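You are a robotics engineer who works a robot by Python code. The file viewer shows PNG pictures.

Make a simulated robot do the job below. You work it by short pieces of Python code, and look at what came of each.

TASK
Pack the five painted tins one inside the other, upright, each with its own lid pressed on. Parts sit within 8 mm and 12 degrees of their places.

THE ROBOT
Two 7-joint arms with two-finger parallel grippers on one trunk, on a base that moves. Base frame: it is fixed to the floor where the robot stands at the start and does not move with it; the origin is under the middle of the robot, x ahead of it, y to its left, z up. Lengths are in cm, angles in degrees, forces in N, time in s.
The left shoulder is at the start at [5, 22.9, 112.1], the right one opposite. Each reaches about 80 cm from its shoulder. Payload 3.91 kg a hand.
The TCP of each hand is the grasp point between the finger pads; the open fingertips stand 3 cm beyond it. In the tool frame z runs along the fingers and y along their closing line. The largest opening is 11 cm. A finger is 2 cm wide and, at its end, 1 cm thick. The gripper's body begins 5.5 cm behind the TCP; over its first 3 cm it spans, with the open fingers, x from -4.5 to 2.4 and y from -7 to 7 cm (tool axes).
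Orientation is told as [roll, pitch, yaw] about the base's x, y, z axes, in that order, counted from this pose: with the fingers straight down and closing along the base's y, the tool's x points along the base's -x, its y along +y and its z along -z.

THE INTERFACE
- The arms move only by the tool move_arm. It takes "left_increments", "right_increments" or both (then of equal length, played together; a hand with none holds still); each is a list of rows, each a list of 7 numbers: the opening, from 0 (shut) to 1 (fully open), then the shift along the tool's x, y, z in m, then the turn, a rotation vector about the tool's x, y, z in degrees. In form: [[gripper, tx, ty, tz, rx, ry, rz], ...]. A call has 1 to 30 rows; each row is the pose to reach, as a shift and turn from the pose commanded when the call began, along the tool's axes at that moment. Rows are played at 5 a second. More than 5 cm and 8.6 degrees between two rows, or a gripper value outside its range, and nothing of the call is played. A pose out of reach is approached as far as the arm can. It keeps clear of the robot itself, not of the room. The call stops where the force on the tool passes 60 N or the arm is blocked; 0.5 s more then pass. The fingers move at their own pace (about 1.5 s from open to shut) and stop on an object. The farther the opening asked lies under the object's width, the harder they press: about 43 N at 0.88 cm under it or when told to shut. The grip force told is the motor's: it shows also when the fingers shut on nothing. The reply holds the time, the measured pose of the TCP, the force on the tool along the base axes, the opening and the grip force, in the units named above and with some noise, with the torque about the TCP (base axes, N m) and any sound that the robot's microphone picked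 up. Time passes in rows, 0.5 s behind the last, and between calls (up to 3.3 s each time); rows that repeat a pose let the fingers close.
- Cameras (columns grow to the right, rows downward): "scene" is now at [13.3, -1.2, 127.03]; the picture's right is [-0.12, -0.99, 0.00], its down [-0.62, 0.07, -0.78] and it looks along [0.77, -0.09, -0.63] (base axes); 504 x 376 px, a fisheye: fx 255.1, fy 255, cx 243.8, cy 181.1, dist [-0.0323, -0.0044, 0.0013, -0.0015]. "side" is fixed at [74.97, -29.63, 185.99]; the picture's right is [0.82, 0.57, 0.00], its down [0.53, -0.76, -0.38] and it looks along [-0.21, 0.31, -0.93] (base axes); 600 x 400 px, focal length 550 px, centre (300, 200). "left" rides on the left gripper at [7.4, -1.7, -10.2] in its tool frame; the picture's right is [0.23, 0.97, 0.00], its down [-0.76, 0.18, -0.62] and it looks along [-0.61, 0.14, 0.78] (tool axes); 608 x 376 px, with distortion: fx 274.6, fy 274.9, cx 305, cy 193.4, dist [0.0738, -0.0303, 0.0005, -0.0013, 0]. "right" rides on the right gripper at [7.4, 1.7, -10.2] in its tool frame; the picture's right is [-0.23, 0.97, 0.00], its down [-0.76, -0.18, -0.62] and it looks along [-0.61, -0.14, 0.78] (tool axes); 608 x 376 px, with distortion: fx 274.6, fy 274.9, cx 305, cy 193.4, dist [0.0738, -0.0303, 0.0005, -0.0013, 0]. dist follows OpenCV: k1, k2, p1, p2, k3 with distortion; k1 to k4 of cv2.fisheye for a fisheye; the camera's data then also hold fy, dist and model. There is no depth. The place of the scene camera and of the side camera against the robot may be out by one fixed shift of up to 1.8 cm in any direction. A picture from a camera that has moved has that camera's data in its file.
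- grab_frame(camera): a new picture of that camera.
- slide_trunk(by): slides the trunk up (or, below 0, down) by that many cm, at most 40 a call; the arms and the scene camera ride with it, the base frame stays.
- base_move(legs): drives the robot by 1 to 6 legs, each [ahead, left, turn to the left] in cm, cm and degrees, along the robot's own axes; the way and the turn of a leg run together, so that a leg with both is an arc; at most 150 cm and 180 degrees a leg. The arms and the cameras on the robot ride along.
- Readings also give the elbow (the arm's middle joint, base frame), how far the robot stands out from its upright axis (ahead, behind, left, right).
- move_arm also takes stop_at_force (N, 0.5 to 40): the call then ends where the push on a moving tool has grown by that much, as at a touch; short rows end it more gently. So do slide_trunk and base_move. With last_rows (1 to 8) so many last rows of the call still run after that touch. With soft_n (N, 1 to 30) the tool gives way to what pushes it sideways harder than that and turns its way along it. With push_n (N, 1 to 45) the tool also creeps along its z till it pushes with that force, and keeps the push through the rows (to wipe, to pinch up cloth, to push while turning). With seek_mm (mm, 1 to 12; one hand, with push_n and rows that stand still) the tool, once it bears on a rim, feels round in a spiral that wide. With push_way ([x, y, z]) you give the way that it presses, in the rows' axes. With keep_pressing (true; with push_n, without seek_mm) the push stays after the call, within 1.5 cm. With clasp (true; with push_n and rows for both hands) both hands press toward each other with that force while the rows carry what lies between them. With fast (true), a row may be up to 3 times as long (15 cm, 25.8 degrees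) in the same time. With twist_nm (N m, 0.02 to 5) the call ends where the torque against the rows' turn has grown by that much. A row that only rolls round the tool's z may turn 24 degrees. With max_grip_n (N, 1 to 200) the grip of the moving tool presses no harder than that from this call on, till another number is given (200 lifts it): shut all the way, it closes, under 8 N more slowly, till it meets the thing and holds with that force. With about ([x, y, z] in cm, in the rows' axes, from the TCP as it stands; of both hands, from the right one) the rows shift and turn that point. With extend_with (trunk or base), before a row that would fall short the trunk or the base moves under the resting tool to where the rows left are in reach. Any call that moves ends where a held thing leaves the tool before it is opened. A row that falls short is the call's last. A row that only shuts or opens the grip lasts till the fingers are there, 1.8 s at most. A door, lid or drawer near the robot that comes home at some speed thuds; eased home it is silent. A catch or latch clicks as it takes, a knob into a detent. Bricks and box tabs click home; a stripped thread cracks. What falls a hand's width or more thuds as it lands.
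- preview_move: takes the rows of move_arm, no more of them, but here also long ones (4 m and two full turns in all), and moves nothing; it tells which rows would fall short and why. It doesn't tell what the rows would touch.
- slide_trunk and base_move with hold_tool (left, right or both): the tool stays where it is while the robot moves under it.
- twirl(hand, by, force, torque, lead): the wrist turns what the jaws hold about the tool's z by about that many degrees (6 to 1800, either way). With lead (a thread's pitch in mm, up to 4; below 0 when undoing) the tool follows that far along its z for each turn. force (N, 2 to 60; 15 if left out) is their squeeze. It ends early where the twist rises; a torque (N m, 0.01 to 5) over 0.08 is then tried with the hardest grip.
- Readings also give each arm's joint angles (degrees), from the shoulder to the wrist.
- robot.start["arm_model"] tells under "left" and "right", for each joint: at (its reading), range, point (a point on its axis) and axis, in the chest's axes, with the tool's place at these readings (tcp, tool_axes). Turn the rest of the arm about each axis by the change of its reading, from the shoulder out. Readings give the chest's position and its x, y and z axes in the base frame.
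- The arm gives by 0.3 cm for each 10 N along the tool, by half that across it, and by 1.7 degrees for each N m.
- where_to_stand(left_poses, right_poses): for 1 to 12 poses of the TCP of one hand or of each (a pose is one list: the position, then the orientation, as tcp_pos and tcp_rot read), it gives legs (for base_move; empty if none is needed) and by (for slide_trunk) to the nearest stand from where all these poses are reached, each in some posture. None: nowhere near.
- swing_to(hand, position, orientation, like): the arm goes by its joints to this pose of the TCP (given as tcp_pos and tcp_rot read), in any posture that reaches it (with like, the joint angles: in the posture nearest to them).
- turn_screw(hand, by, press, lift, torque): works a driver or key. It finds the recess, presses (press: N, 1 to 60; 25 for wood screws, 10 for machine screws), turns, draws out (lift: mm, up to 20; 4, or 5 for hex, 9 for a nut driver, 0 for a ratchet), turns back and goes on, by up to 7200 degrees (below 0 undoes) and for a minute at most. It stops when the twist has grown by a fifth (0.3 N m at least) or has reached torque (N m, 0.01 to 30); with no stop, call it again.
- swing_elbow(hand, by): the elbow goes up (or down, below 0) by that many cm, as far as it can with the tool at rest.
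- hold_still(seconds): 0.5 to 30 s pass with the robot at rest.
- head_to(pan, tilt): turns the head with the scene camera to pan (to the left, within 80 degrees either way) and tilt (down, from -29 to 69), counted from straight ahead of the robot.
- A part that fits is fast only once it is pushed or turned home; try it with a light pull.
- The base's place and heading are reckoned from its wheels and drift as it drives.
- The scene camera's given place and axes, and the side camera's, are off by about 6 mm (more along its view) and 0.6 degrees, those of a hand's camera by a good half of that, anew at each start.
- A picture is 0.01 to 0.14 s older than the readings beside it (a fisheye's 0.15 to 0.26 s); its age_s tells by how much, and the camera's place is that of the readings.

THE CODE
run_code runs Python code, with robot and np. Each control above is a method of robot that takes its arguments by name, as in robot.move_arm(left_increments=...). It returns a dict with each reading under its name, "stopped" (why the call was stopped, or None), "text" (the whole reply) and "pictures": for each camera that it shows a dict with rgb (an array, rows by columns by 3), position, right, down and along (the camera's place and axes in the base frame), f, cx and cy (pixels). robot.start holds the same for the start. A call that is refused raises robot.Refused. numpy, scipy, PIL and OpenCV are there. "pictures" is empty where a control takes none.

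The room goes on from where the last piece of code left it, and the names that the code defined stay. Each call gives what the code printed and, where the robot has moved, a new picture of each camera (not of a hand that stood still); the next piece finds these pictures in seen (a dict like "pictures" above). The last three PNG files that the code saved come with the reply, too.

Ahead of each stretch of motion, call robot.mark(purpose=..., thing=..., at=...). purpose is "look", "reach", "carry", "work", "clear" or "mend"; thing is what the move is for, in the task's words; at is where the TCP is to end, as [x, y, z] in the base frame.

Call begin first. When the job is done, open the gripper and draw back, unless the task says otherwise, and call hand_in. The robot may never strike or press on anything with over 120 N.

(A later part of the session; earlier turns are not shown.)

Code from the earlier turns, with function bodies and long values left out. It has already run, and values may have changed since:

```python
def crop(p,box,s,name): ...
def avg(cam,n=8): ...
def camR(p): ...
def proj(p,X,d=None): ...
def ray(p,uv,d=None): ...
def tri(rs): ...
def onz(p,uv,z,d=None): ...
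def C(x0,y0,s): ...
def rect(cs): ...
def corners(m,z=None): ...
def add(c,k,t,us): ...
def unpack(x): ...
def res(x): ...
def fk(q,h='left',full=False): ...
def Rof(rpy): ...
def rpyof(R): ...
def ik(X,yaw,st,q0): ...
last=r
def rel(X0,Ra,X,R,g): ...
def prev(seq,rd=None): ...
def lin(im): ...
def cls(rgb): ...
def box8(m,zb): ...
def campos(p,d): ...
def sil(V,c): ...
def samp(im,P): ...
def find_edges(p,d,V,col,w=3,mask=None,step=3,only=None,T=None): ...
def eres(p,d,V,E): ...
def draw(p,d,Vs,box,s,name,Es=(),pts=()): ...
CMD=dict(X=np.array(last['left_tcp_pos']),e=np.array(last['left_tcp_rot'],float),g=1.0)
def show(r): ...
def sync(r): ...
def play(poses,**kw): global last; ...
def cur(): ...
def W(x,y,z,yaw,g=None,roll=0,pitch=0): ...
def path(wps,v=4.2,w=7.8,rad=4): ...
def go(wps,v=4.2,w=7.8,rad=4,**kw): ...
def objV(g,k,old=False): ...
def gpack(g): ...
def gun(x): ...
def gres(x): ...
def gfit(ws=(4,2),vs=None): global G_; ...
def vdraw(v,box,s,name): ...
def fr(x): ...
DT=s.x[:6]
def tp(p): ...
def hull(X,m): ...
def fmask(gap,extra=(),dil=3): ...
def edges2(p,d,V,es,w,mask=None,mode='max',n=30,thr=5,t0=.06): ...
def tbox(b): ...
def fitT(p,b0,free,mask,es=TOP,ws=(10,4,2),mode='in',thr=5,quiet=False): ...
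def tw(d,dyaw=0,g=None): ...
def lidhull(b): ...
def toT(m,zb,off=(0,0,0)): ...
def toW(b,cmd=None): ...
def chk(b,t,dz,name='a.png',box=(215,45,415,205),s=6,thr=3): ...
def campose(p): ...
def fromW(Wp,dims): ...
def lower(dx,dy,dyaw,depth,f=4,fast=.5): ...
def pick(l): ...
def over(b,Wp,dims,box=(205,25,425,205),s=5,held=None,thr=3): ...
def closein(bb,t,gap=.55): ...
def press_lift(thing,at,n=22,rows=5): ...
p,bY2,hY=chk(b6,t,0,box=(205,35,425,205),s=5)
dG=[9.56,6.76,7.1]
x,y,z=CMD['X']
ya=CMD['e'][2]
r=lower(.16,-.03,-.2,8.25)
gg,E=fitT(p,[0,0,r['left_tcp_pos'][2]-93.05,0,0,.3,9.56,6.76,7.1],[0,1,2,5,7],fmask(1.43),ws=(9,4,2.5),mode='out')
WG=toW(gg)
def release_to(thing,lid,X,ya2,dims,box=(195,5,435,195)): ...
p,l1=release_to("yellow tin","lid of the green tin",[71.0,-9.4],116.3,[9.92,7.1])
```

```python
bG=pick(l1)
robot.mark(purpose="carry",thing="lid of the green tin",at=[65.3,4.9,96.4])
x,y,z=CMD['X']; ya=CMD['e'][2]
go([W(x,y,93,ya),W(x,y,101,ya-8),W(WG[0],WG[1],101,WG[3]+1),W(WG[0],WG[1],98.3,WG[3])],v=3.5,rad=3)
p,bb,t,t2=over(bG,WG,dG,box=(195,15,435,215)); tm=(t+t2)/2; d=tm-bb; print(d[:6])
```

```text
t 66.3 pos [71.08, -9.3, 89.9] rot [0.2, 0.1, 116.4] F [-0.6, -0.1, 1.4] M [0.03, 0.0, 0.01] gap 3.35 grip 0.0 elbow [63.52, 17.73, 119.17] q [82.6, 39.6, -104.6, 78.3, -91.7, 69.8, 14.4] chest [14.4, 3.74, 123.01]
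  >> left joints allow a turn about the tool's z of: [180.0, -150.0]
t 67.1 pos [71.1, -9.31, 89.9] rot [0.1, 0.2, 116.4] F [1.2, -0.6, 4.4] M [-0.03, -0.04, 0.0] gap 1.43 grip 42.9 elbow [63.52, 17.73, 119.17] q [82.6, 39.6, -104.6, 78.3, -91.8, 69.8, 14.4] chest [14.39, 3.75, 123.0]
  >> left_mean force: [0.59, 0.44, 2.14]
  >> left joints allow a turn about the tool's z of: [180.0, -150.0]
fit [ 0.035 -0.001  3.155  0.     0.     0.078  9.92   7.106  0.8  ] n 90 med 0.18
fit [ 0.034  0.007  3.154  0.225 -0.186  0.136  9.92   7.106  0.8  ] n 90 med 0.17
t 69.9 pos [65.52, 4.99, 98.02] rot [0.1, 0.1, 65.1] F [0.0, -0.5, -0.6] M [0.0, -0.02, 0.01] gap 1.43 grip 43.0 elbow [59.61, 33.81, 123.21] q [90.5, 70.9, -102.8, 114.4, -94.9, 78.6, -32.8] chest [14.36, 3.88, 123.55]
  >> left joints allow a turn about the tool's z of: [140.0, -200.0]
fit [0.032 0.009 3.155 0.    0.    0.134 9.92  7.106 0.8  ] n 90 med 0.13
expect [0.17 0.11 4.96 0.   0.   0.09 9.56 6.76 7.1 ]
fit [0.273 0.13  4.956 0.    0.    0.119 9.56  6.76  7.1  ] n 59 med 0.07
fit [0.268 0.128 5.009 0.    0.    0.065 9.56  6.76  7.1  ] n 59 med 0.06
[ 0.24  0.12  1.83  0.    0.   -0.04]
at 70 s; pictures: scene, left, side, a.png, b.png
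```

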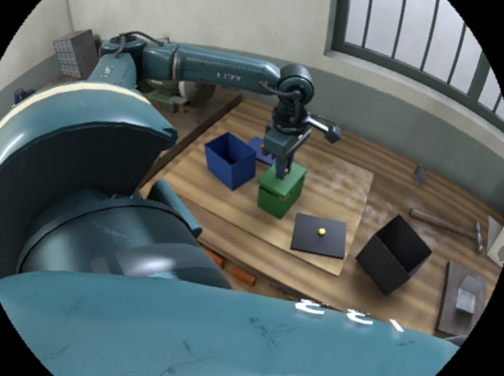

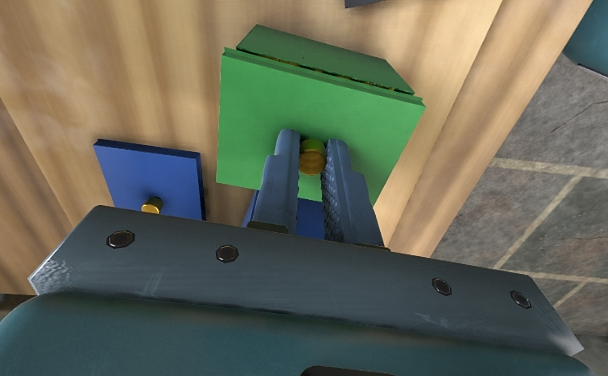

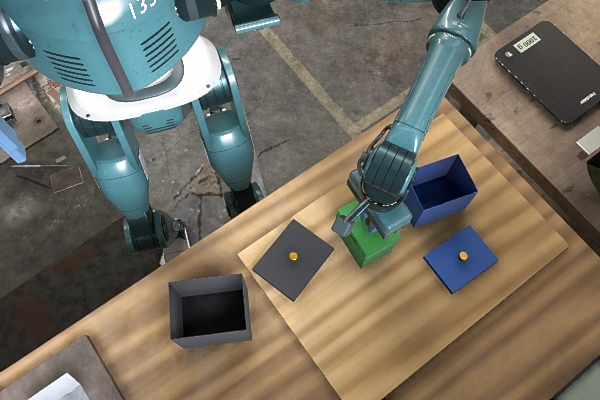

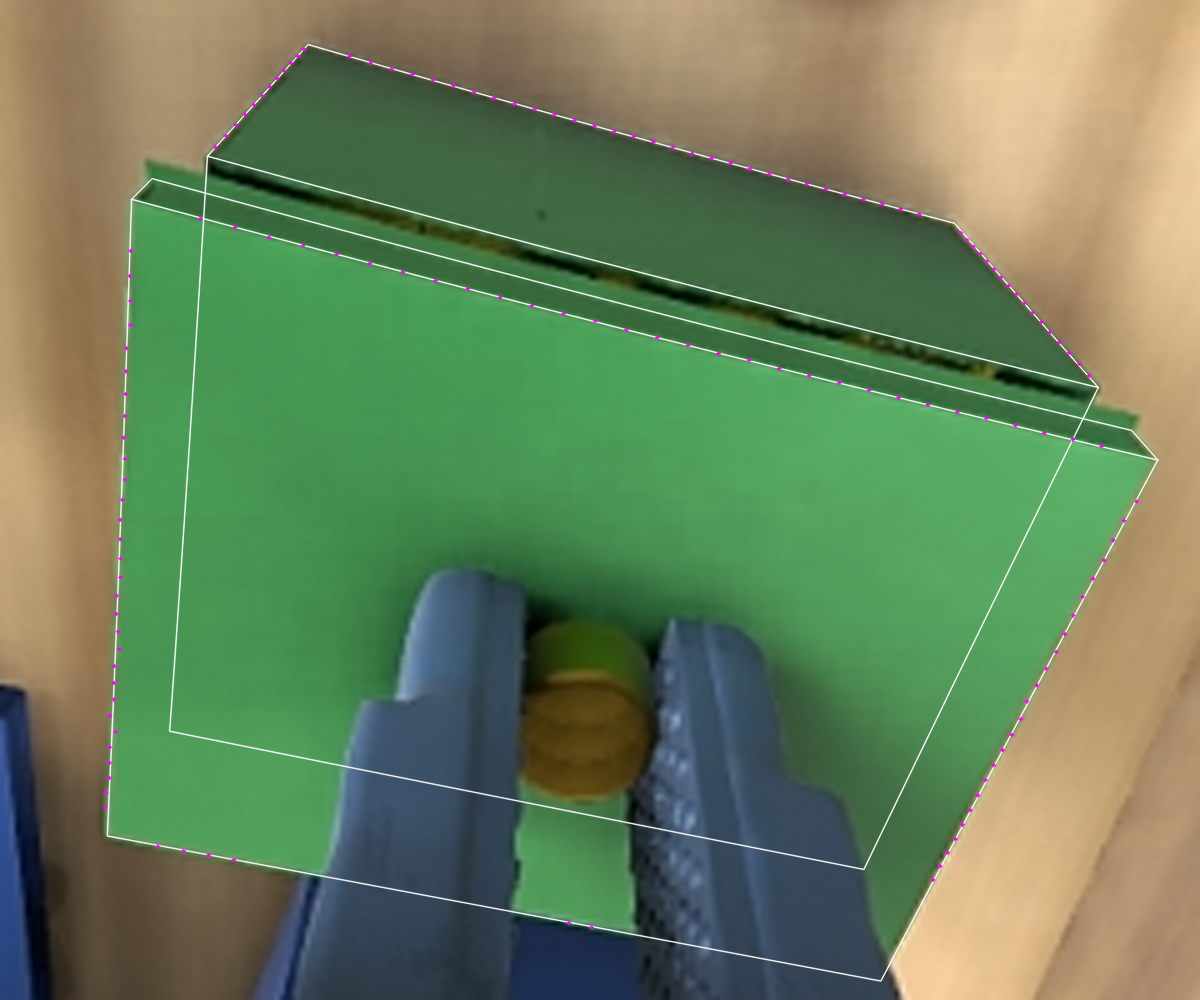

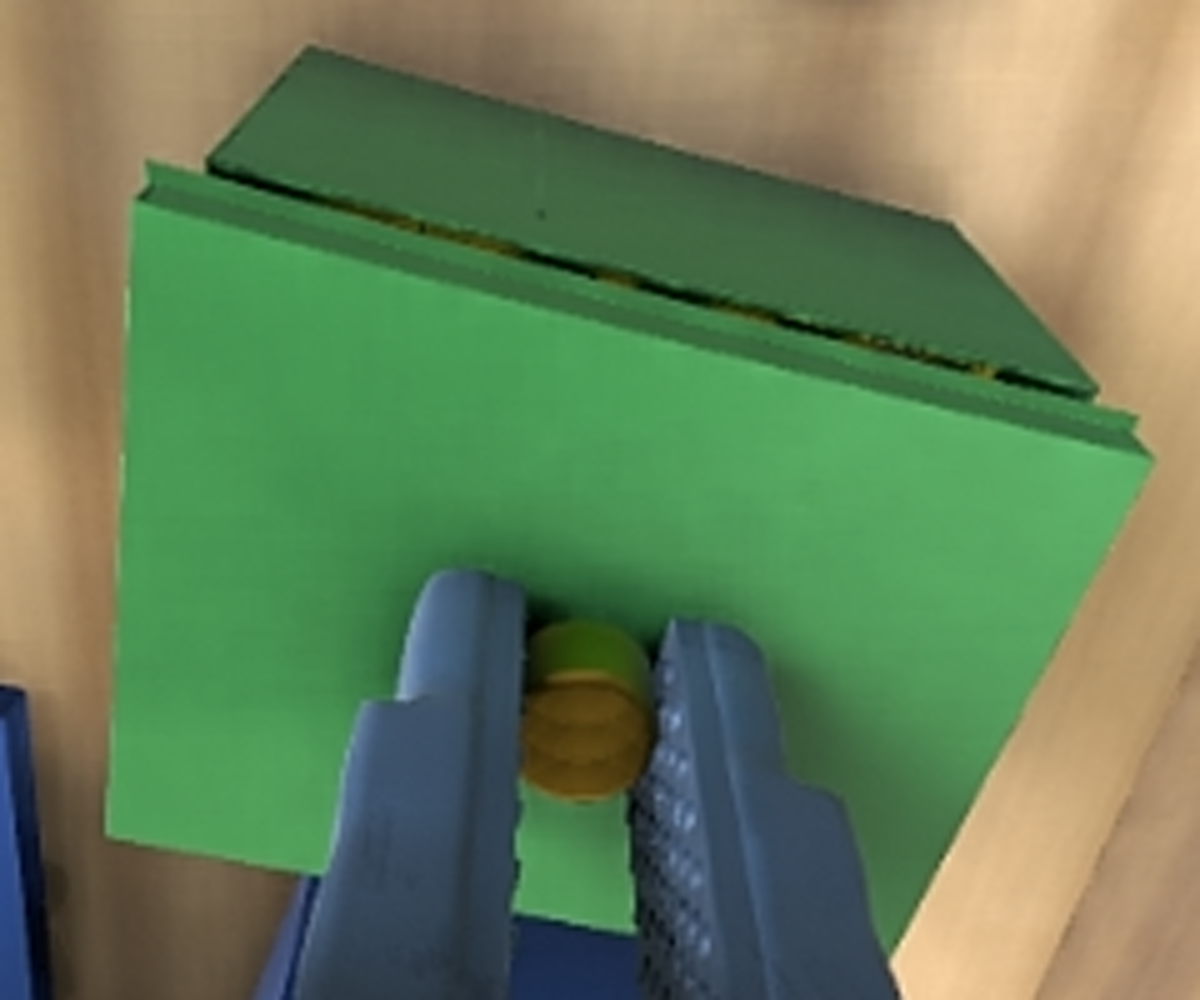

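```python
def seat(thing,bb,tm,nxt,at,box=(185,5,455,215),lift=True):
    d=tm-bb; X=CMD['X']
    robot.mark(purpose="work",thing=thing,at=[round(float(X[0]),1),round(float(X[1]),1),round(float(X[2]-d[2]),1)])
    z0=X[2]; r=lower(d[0]-.035,d[1]+.02,-d[5],d[2]-.1,f=6,fast=.25); went=z0-r['left_tcp_pos'][2]; print('went',went,'of',d[2]-.1)
    p,b6,t6=chk(bb,tm,went,box=box,s=4.5)
    if abs(went-d[2]+.1)<.25 and max(abs(b6[3:5]))<1.5 and np.hypot(*(t6-b6)[:2])<.2 and lift:
        ok=press_lift(nxt,at); t=t6.copy(); t[2]=b6[2]+.12
        p,b6,t6=chk(b6,t,0,box=box,s=4.5)
    return p,b6,t6
p,bG2,hG=seat("lid of the green tin",bb,tm,"green tin",[71.9,19.3,96.5])
```

```text
t 72.5 pos [65.28, 4.92, 96.22] rot [0.1, 0.2, 65.2] F [1.0, -0.6, 0.5] M [-0.01, 0.0, 0.01] gap 1.43 grip 42.8 elbow [59.76, 33.8, 122.68] q [88.2, 70.1, -103.5, 114.1, -96.7, 76.3, -31.9] chest [14.34, 3.88, 123.54]
  >> left joints allow a turn about the tool's z of: [140.0, -200.0]
  >> stopped in row 10 (left hand): the force on the tool changed by as much as was asked; the commanded pose now lies on the row's line, as far along as the tool got
went 1.7999999999999972 of 1.726967723560469
fit [ 0.025  0.011  3.166  0.087 -0.302  0.146  9.92   7.106  0.8  ] n 90 med 0.1
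fit [ 0.059 -0.042  3.182  0.     0.     0.241  9.56   6.76   7.1  ] n 51 med 0.15
t 73.7 pos [65.35, 4.91, 96.18] rot [-0.1, 0.1, 65.2] F [-0.6, 5.4, 20.6] M [0.11, 0.08, 0.0] gap 1.43 grip 42.5 elbow [59.7, 33.47, 122.62] q [87.8, 69.9, -103.4, 113.7, -96.9, 76.1, -32.0] chest [14.19, 3.99, 123.39]
  >> left_mean force: [0.18, 3.47, 15.53]
  >> left joints allow a turn about the tool's z of: [140.0, -200.0]
  >> heard: snap
t 75.1 pos [65.22, 4.81, 97.52] rot [0.2, 0.1, 65.0] F [0.3, 0.2, -6.2] M [0.01, 0.02, 0.01] gap 1.43 grip 42.8 elbow [59.55, 33.78, 122.9] q [89.1, 70.5, -102.1, 114.6, -95.5, 78.4, -32.0] chest [14.46, 3.93, 123.41]
  >> left joints allow a turn about the tool's z of: [140.0, -200.0]
fit [ 0.022  0.011  3.168 -0.047 -0.35   0.193  9.92   7.106  0.8  ] n 90 med 0.08
fit [ 0.072 -0.013  3.286  0.     0.     0.077  9.56   6.76   7.1  ] n 52 med 0.07
at 75 s; pictures: scene, left, side, a.png
```

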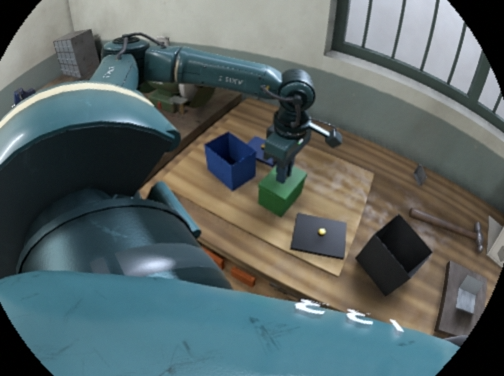

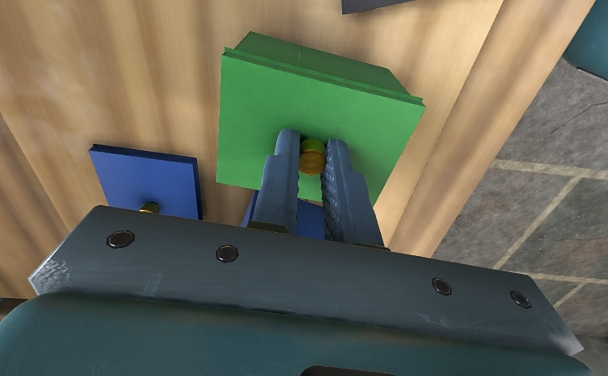

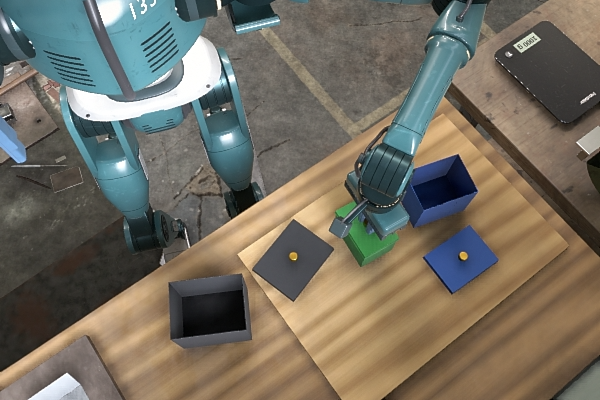

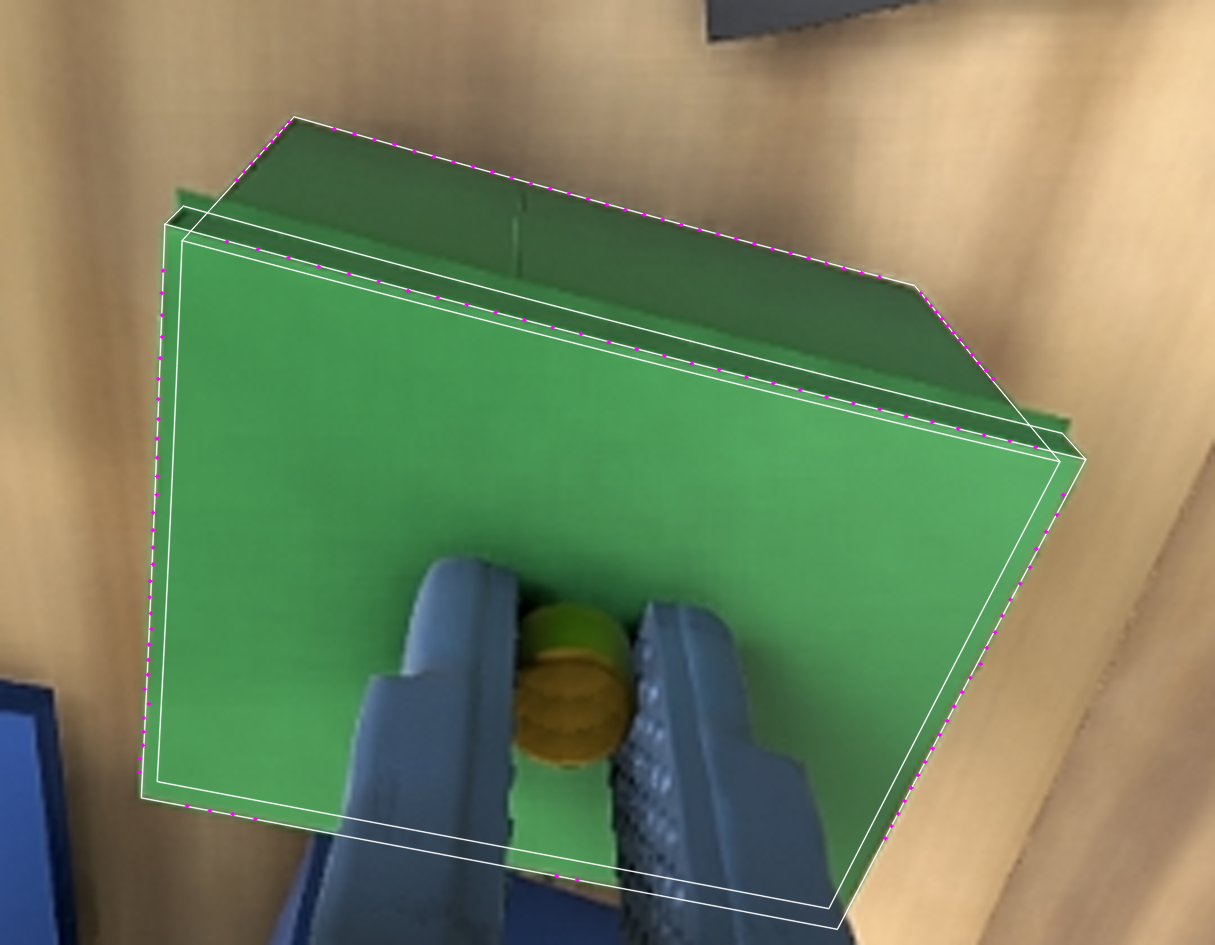

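```python
WB=np.array([71.8,19.3,95.05,145.5]); dB=[10.88,8.08,9.1]
x,y,z=CMD['X']; ya=CMD['e'][2]
go([W(x,y,99.5,ya),W(x,y,108.6,ya+20),W(WB[0],WB[1],108.6,WB[3]-2),W(WB[0],WB[1],106.6,WB[3])],v=2.5,w=6,rad=3)
p,bb,t,t2=over(bG2,WB,dB,held=hG,box=(195,0,435,200))
```

```text
t 79.4 pos [72.06, 19.4, 106.74] rot [-0.1, 0.1, 145.3] F [0.0, -0.3, -6.0] M [-0.02, -0.04, 0.03] gap 1.43 grip 42.7 elbow [52.62, 42.41, 123.45] q [95.3, 91.2, -91.0, 107.2, -89.1, 94.1, 19.5] chest [14.47, 3.94, 123.41]
  >> left joints allow a turn about the tool's z of: [190.0, -150.0]
fit [ 0.03   0.     3.168 -0.047 -0.35   0.218  9.92   7.106  0.8  ] n 87 med 0.22
expect [-0.18  0.25 11.69  0.    0.   -0.2  10.88  8.08  9.1 ]
fit [-0.108  0.238 11.689  0.     0.    -0.234 10.88   8.08   9.1  ] n 55 med 0.11
fit [-0.109  0.238 11.717  0.     0.    -0.247 10.88   8.08   9.1  ] n 55 med 0.1
at 79 s; pictures: scene, left, side, a.png, b.png
```

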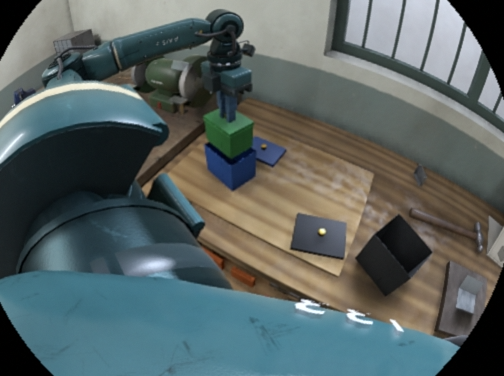

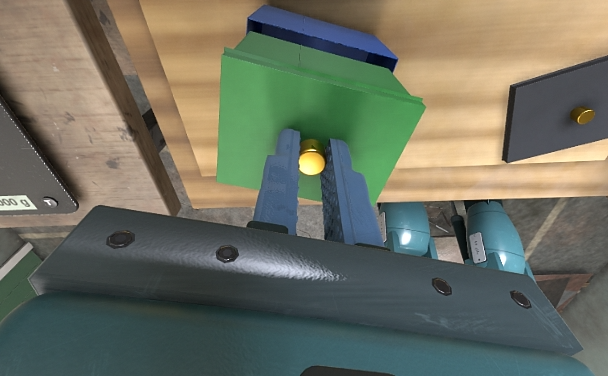

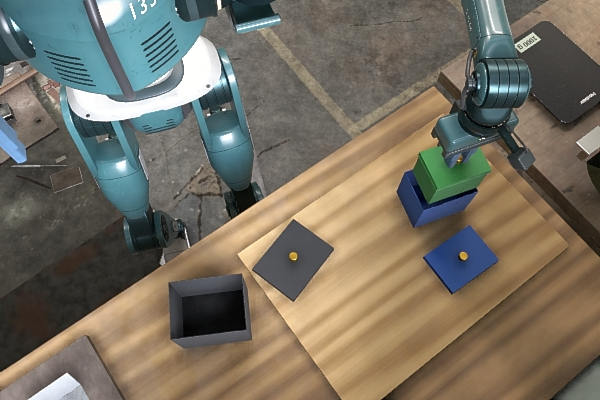

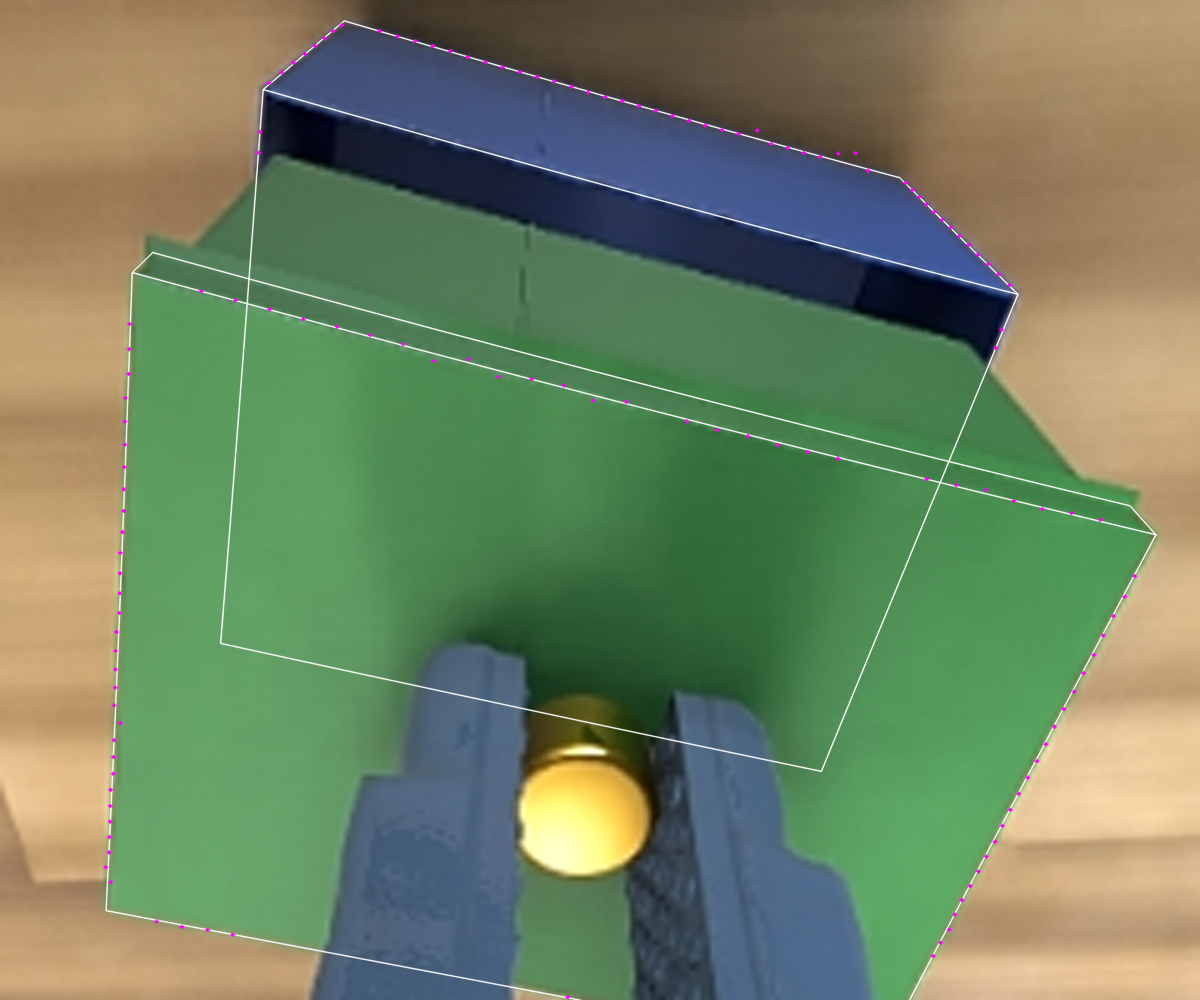

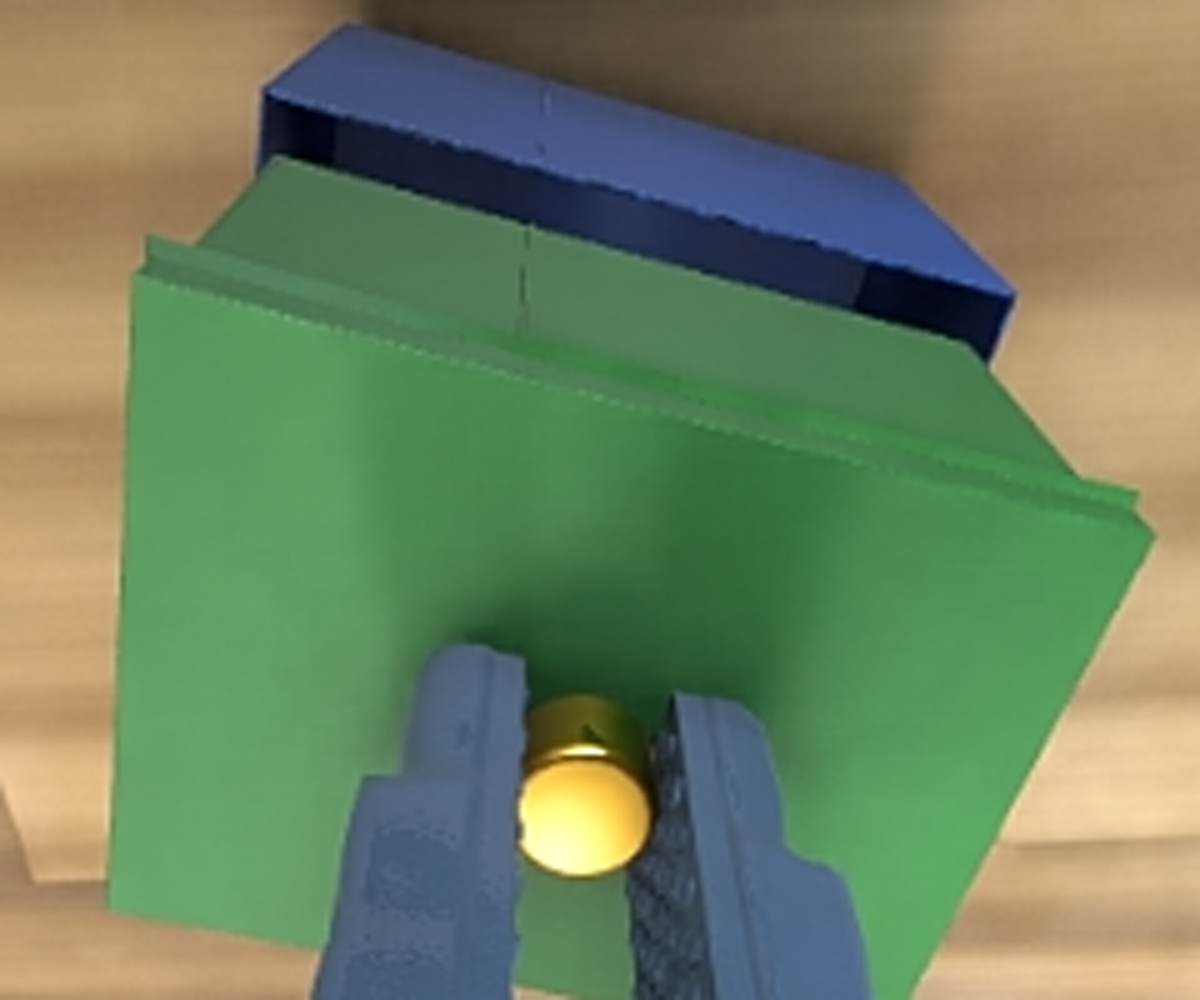

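```python
r=lower(-.17,.25,.35,10.4,f=7)
p=avg('left',5)[0]
gg,E=fitT(p,[0,0,r['left_tcp_pos'][2]-95.05,0,0,.1,*dB],[0,1,2,5,7],fmask(1.43),ws=(9,4,2.5),mode='out')
draw(tp(p),DT,[tbox(gg)],(180,0,470,230),4.5,'a.png',[E])
```

```text
t 85.2 pos [71.53, 19.18, 96.28] rot [-0.2, 0.2, 145.9] F [-0.5, -0.3, -5.8] M [-0.04, 0.03, -0.01] gap 1.43 grip 42.6 elbow [53.63, 41.59, 122.75] q [83.4, 89.7, -98.4, 106.3, -94.5, 75.5, 21.2] chest [14.45, 3.94, 123.4]
  >> left joints allow a turn about the tool's z of: [190.0, -150.0]
  >> stopped in row 26 (left hand): the force on the tool changed by as much as was asked; the commanded pose now lies on the row's line, as far along as the tool got
fit [ 0.179 -0.228  1.271  0.     0.     0.275 10.88   8.023  9.1  ] n 93 med 0.12
at 85 s; pictures: scene, left, side, a.png
```

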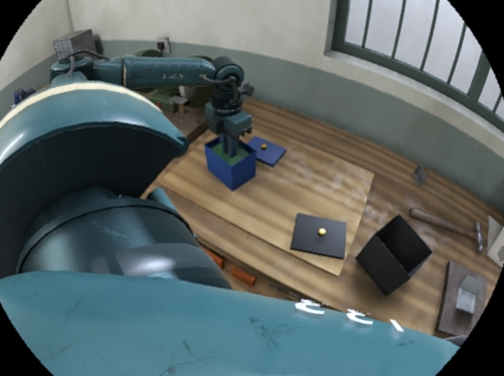

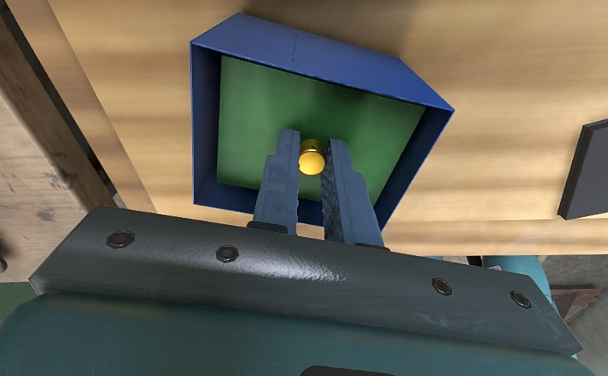

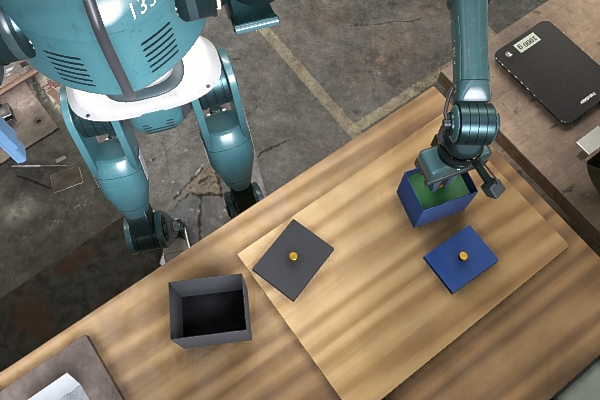

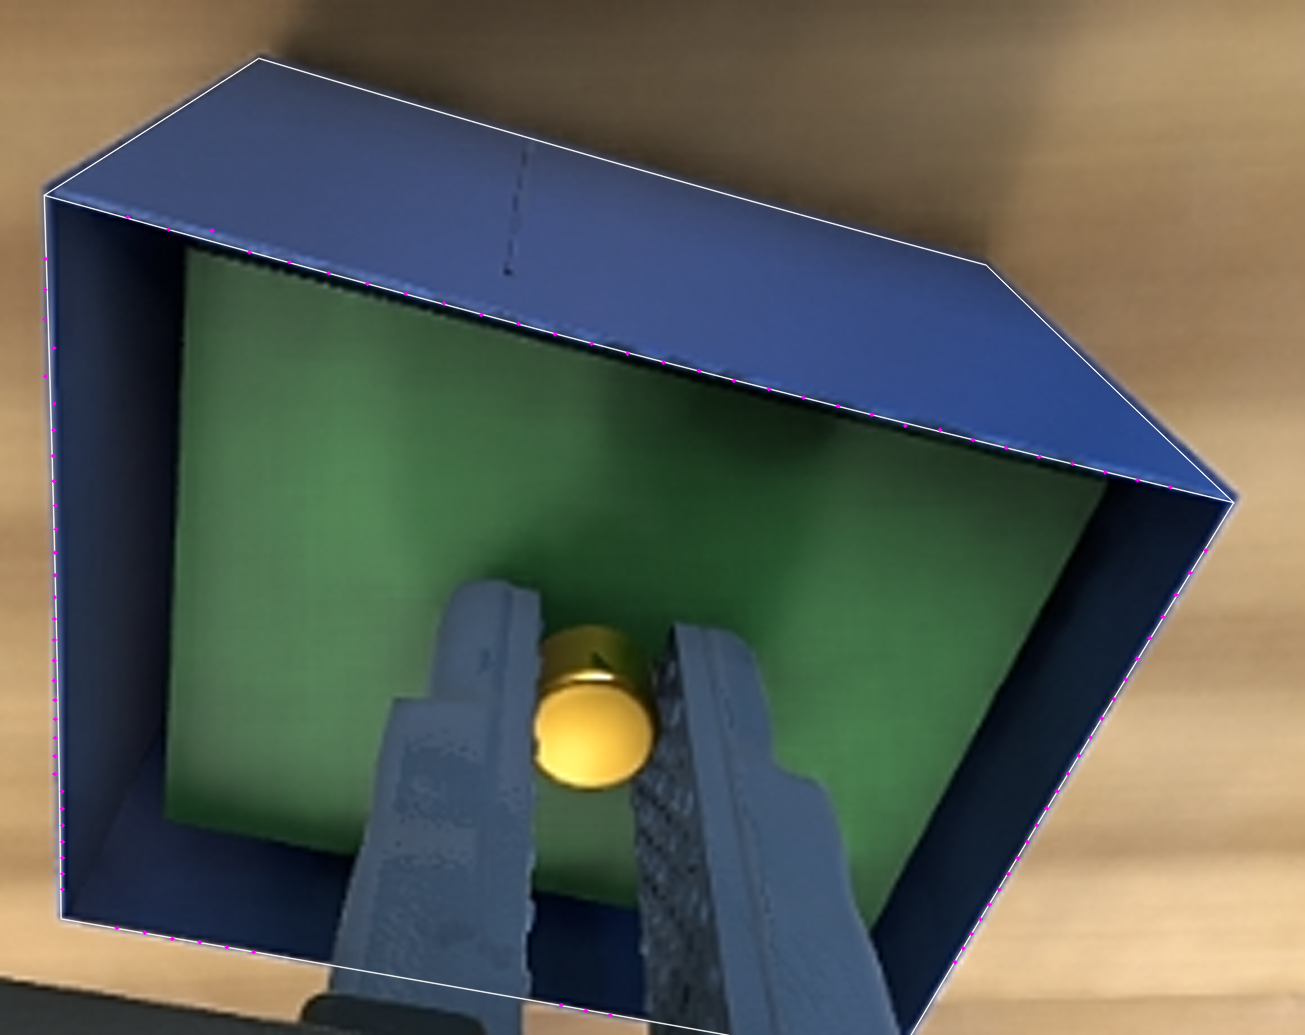

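```python
gg[0]+=.04; WB=toW(gg); print(WB)
r=play([tw([.12,-.16,.05],-.1),tw([.12,-.16,.2],-.1)])
p=avg('left',4)[0]; g2,E=fitT(p,gg+[-.15,.16,-.1,0,0,0,0,0,0],[0,1,2,5],fmask(1.43),ws=(6,2.5),mode='out'); print(toW(g2))
p,l1=release_to("green tin","lid of the blue tin",[82.45,12.35],159.5,[11.24,8.43],box=(185,0,445,200))
```

```text
[ 71.85  19.25  95.01 145.62]
t 85.8 pos [71.79, 19.17, 96.36] rot [-0.2, 0.2, 145.9] F [-0.2, -1.4, -1.0] M [-0.07, 0.03, -0.03] gap 1.43 grip 42.8 elbow [53.63, 41.59, 122.75] q [83.3, 89.5, -98.4, 105.7, -94.4, 75.4, 20.7] chest [14.42, 3.91, 123.41]
  >> left joints allow a turn about the tool's z of: [190.0, -150.0]
fit [ 0.052 -0.064  1.264  0.     0.     0.2   10.88   8.023  9.1  ] n 92 med 0.24
[ 71.81  19.27  94.82 145.6 ]
t 87.5 pos [71.78, 19.22, 96.36] rot [-0.2, 0.2, 146.0] F [-0.1, 0.7, 2.2] M [-0.03, 0.02, 0.04] gap 3.32 grip 0.0 elbow [53.63, 41.59, 122.75] q [83.2, 89.5, -98.3, 105.7, -94.3, 75.4, 20.7] chest [14.54, 3.86, 123.47]
  >> left_mean force: [0.0, 0.01, -0.76]
  >> left joints allow a turn about the tool's z of: [190.0, -150.0]
t 89.7 pos [82.79, 12.48, 93.33] rot [0.0, -0.2, 159.4] F [0.0, 0.0, 0.3] M [0.01, 0.02, -0.03] gap 3.37 grip 0.2 elbow [60.76, 31.4, 120.33] q [79.4, 65.0, -95.5, 71.2, -89.3, 74.5, 24.0] chest [14.42, 3.93, 123.28]
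  >> left joints allow a turn about the tool's z of: [190.0, -140.0]
fit [-0.196  0.342  6.56   0.     0.     0.06  11.24   8.43   0.8  ] n 92 med 0.2
fit [-0.185  0.342  6.594  0.     0.     0.107 11.24   8.383  0.8  ] n 92 med 0.11
at 90 s; pictures: scene, left, side, a.png
```

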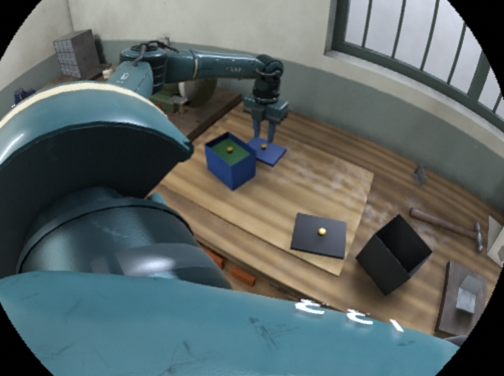

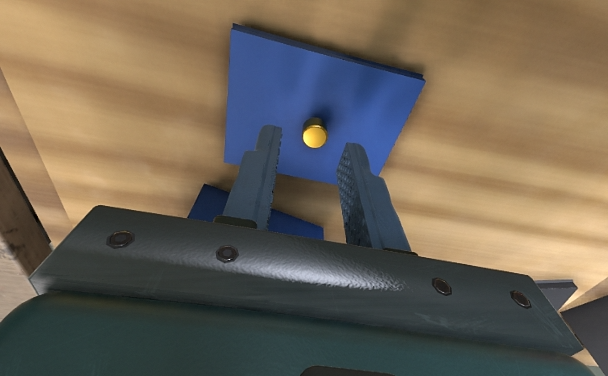

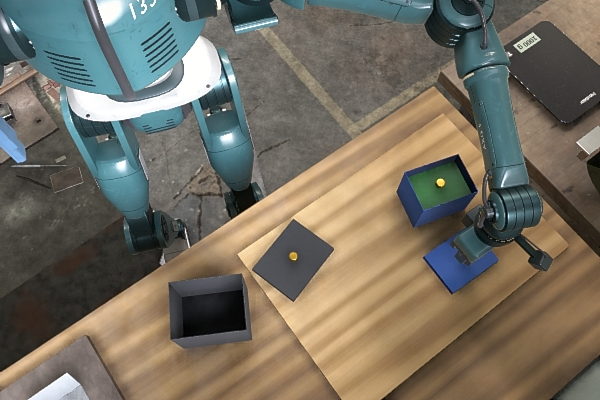

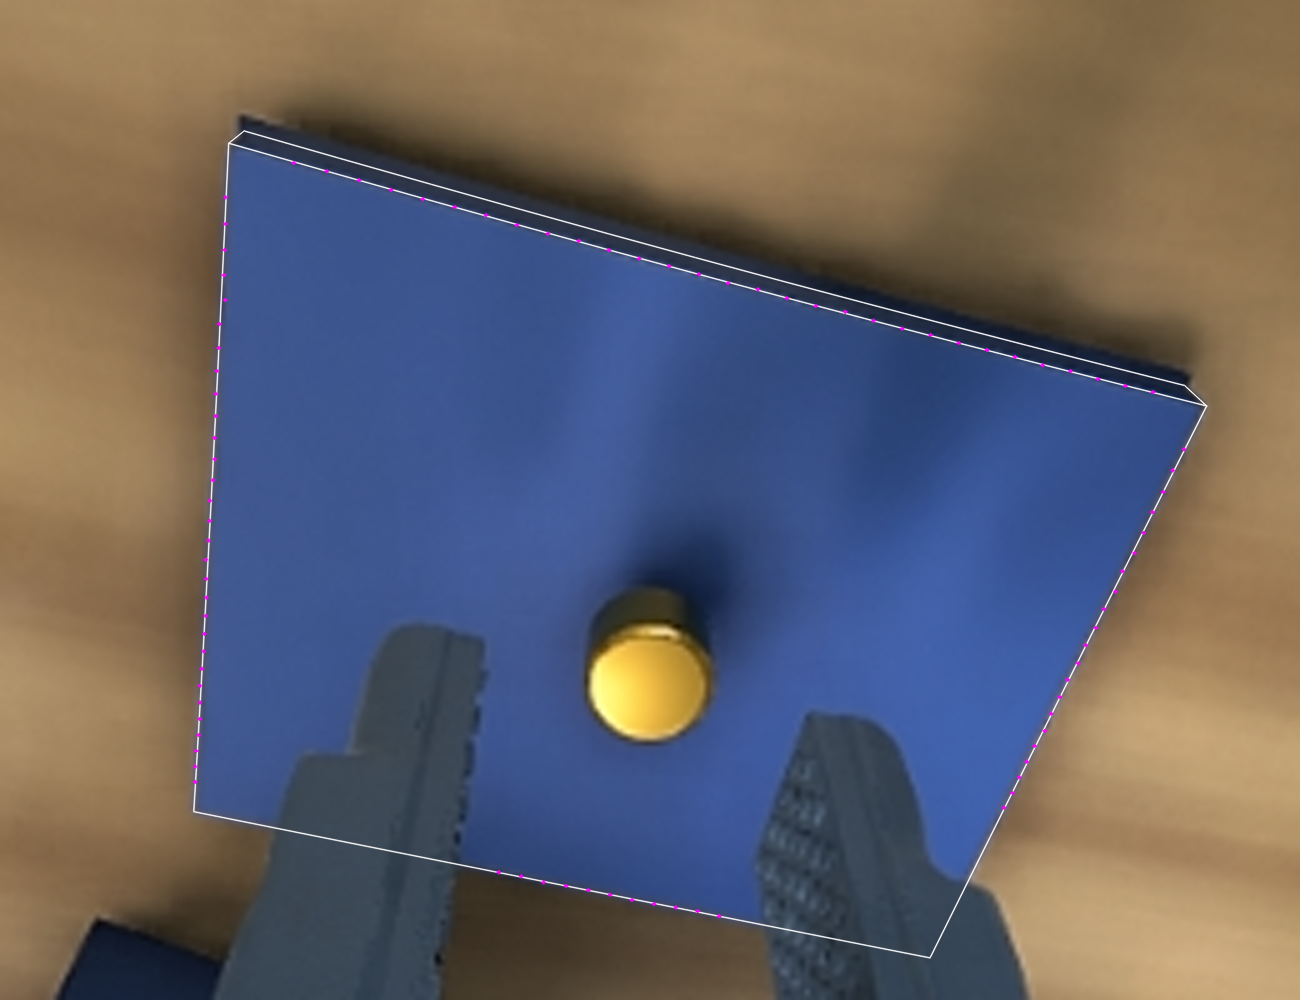

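```python
bB=pick(l1)
robot.mark(purpose="carry",thing="lid of the blue tin",at=[71.85,19.25,98.4])
x,y,z=CMD['X']; ya=CMD['e'][2]; WB[2]=95.05
go([W(x,y,103.2,ya),W(WB[0],WB[1],103.2,WB[3]),W(WB[0],WB[1],100.2,WB[3])],v=3.2,rad=3)
p,bb,t,t2=over(bB,WB,dB,box=(180,0,460,220),s=4.5); tm=(t+t2)/2; d=tm-bb; print(d[:6])
```

```text
t 91.8 pos [82.2, 12.1, 89.91] rot [0.0, -0.2, 159.3] F [1.6, 0.1, 0.1] M [0.01, -0.01, -0.01] gap 3.37 grip 0.1 elbow [60.97, 30.85, 118.99] q [75.5, 63.4, -96.1, 69.8, -89.5, 70.0, 24.2] chest [14.43, 3.92, 123.28]
  >> left joints allow a turn about the tool's z of: [190.0, -140.0]
t 92.6 pos [82.19, 12.11, 89.93] rot [0.3, 0.0, 159.4] F [0.7, 0.4, 0.1] M [-0.05, -0.02, 0.01] gap 1.46 grip 42.5 elbow [60.78, 30.69, 119.39] q [75.4, 63.6, -96.0, 70.0, -89.4, 69.7, 24.2] chest [14.42, 3.93, 123.28]
  >> left_mean force: [0.09, 0.29, -0.01]
  >> left joints allow a turn about the tool's z of: [190.0, -140.0]
fit [ 0.162 -0.012  3.164  0.     0.    -0.042 11.24   8.383  0.8  ] n 92 med 0.12
fit [ 0.163  0.003  3.153  0.418 -0.173  0.037 11.24   8.383  0.8  ] n 92 med 0.1
t 95.2 pos [71.45, 19.18, 99.71] rot [0.3, -0.2, 145.7] F [0.0, -0.5, -1.8] M [0.0, -0.01, -0.03] gap 1.46 grip 42.4 elbow [52.86, 42.38, 123.17] q [82.4, 91.0, -90.9, 107.4, -92.1, 81.8, 20.5] chest [14.43, 3.93, 123.28]
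  >> left joints allow a turn about the tool's z of: [190.0, -150.0]
fit [ 0.168 -0.015  3.164  0.     0.     0.012 11.24   8.383  0.8  ] n 92 med 0.14
expect [ 0.3  -0.3   4.66  0.    0.    0.08 10.88  8.08  9.1 ]
fit [ 0.344 -0.306  4.657  0.     0.     0.368 10.88   8.08   9.1  ] n 63 med 0.17
fit [ 0.328 -0.32   4.895  0.     0.     0.18  10.88   8.08   9.1  ] n 63 med 0.06
[ 0.17 -0.3   1.61  0.    0.    0.26]
at 95 s; pictures: scene, left, side, a.png, b.png
```

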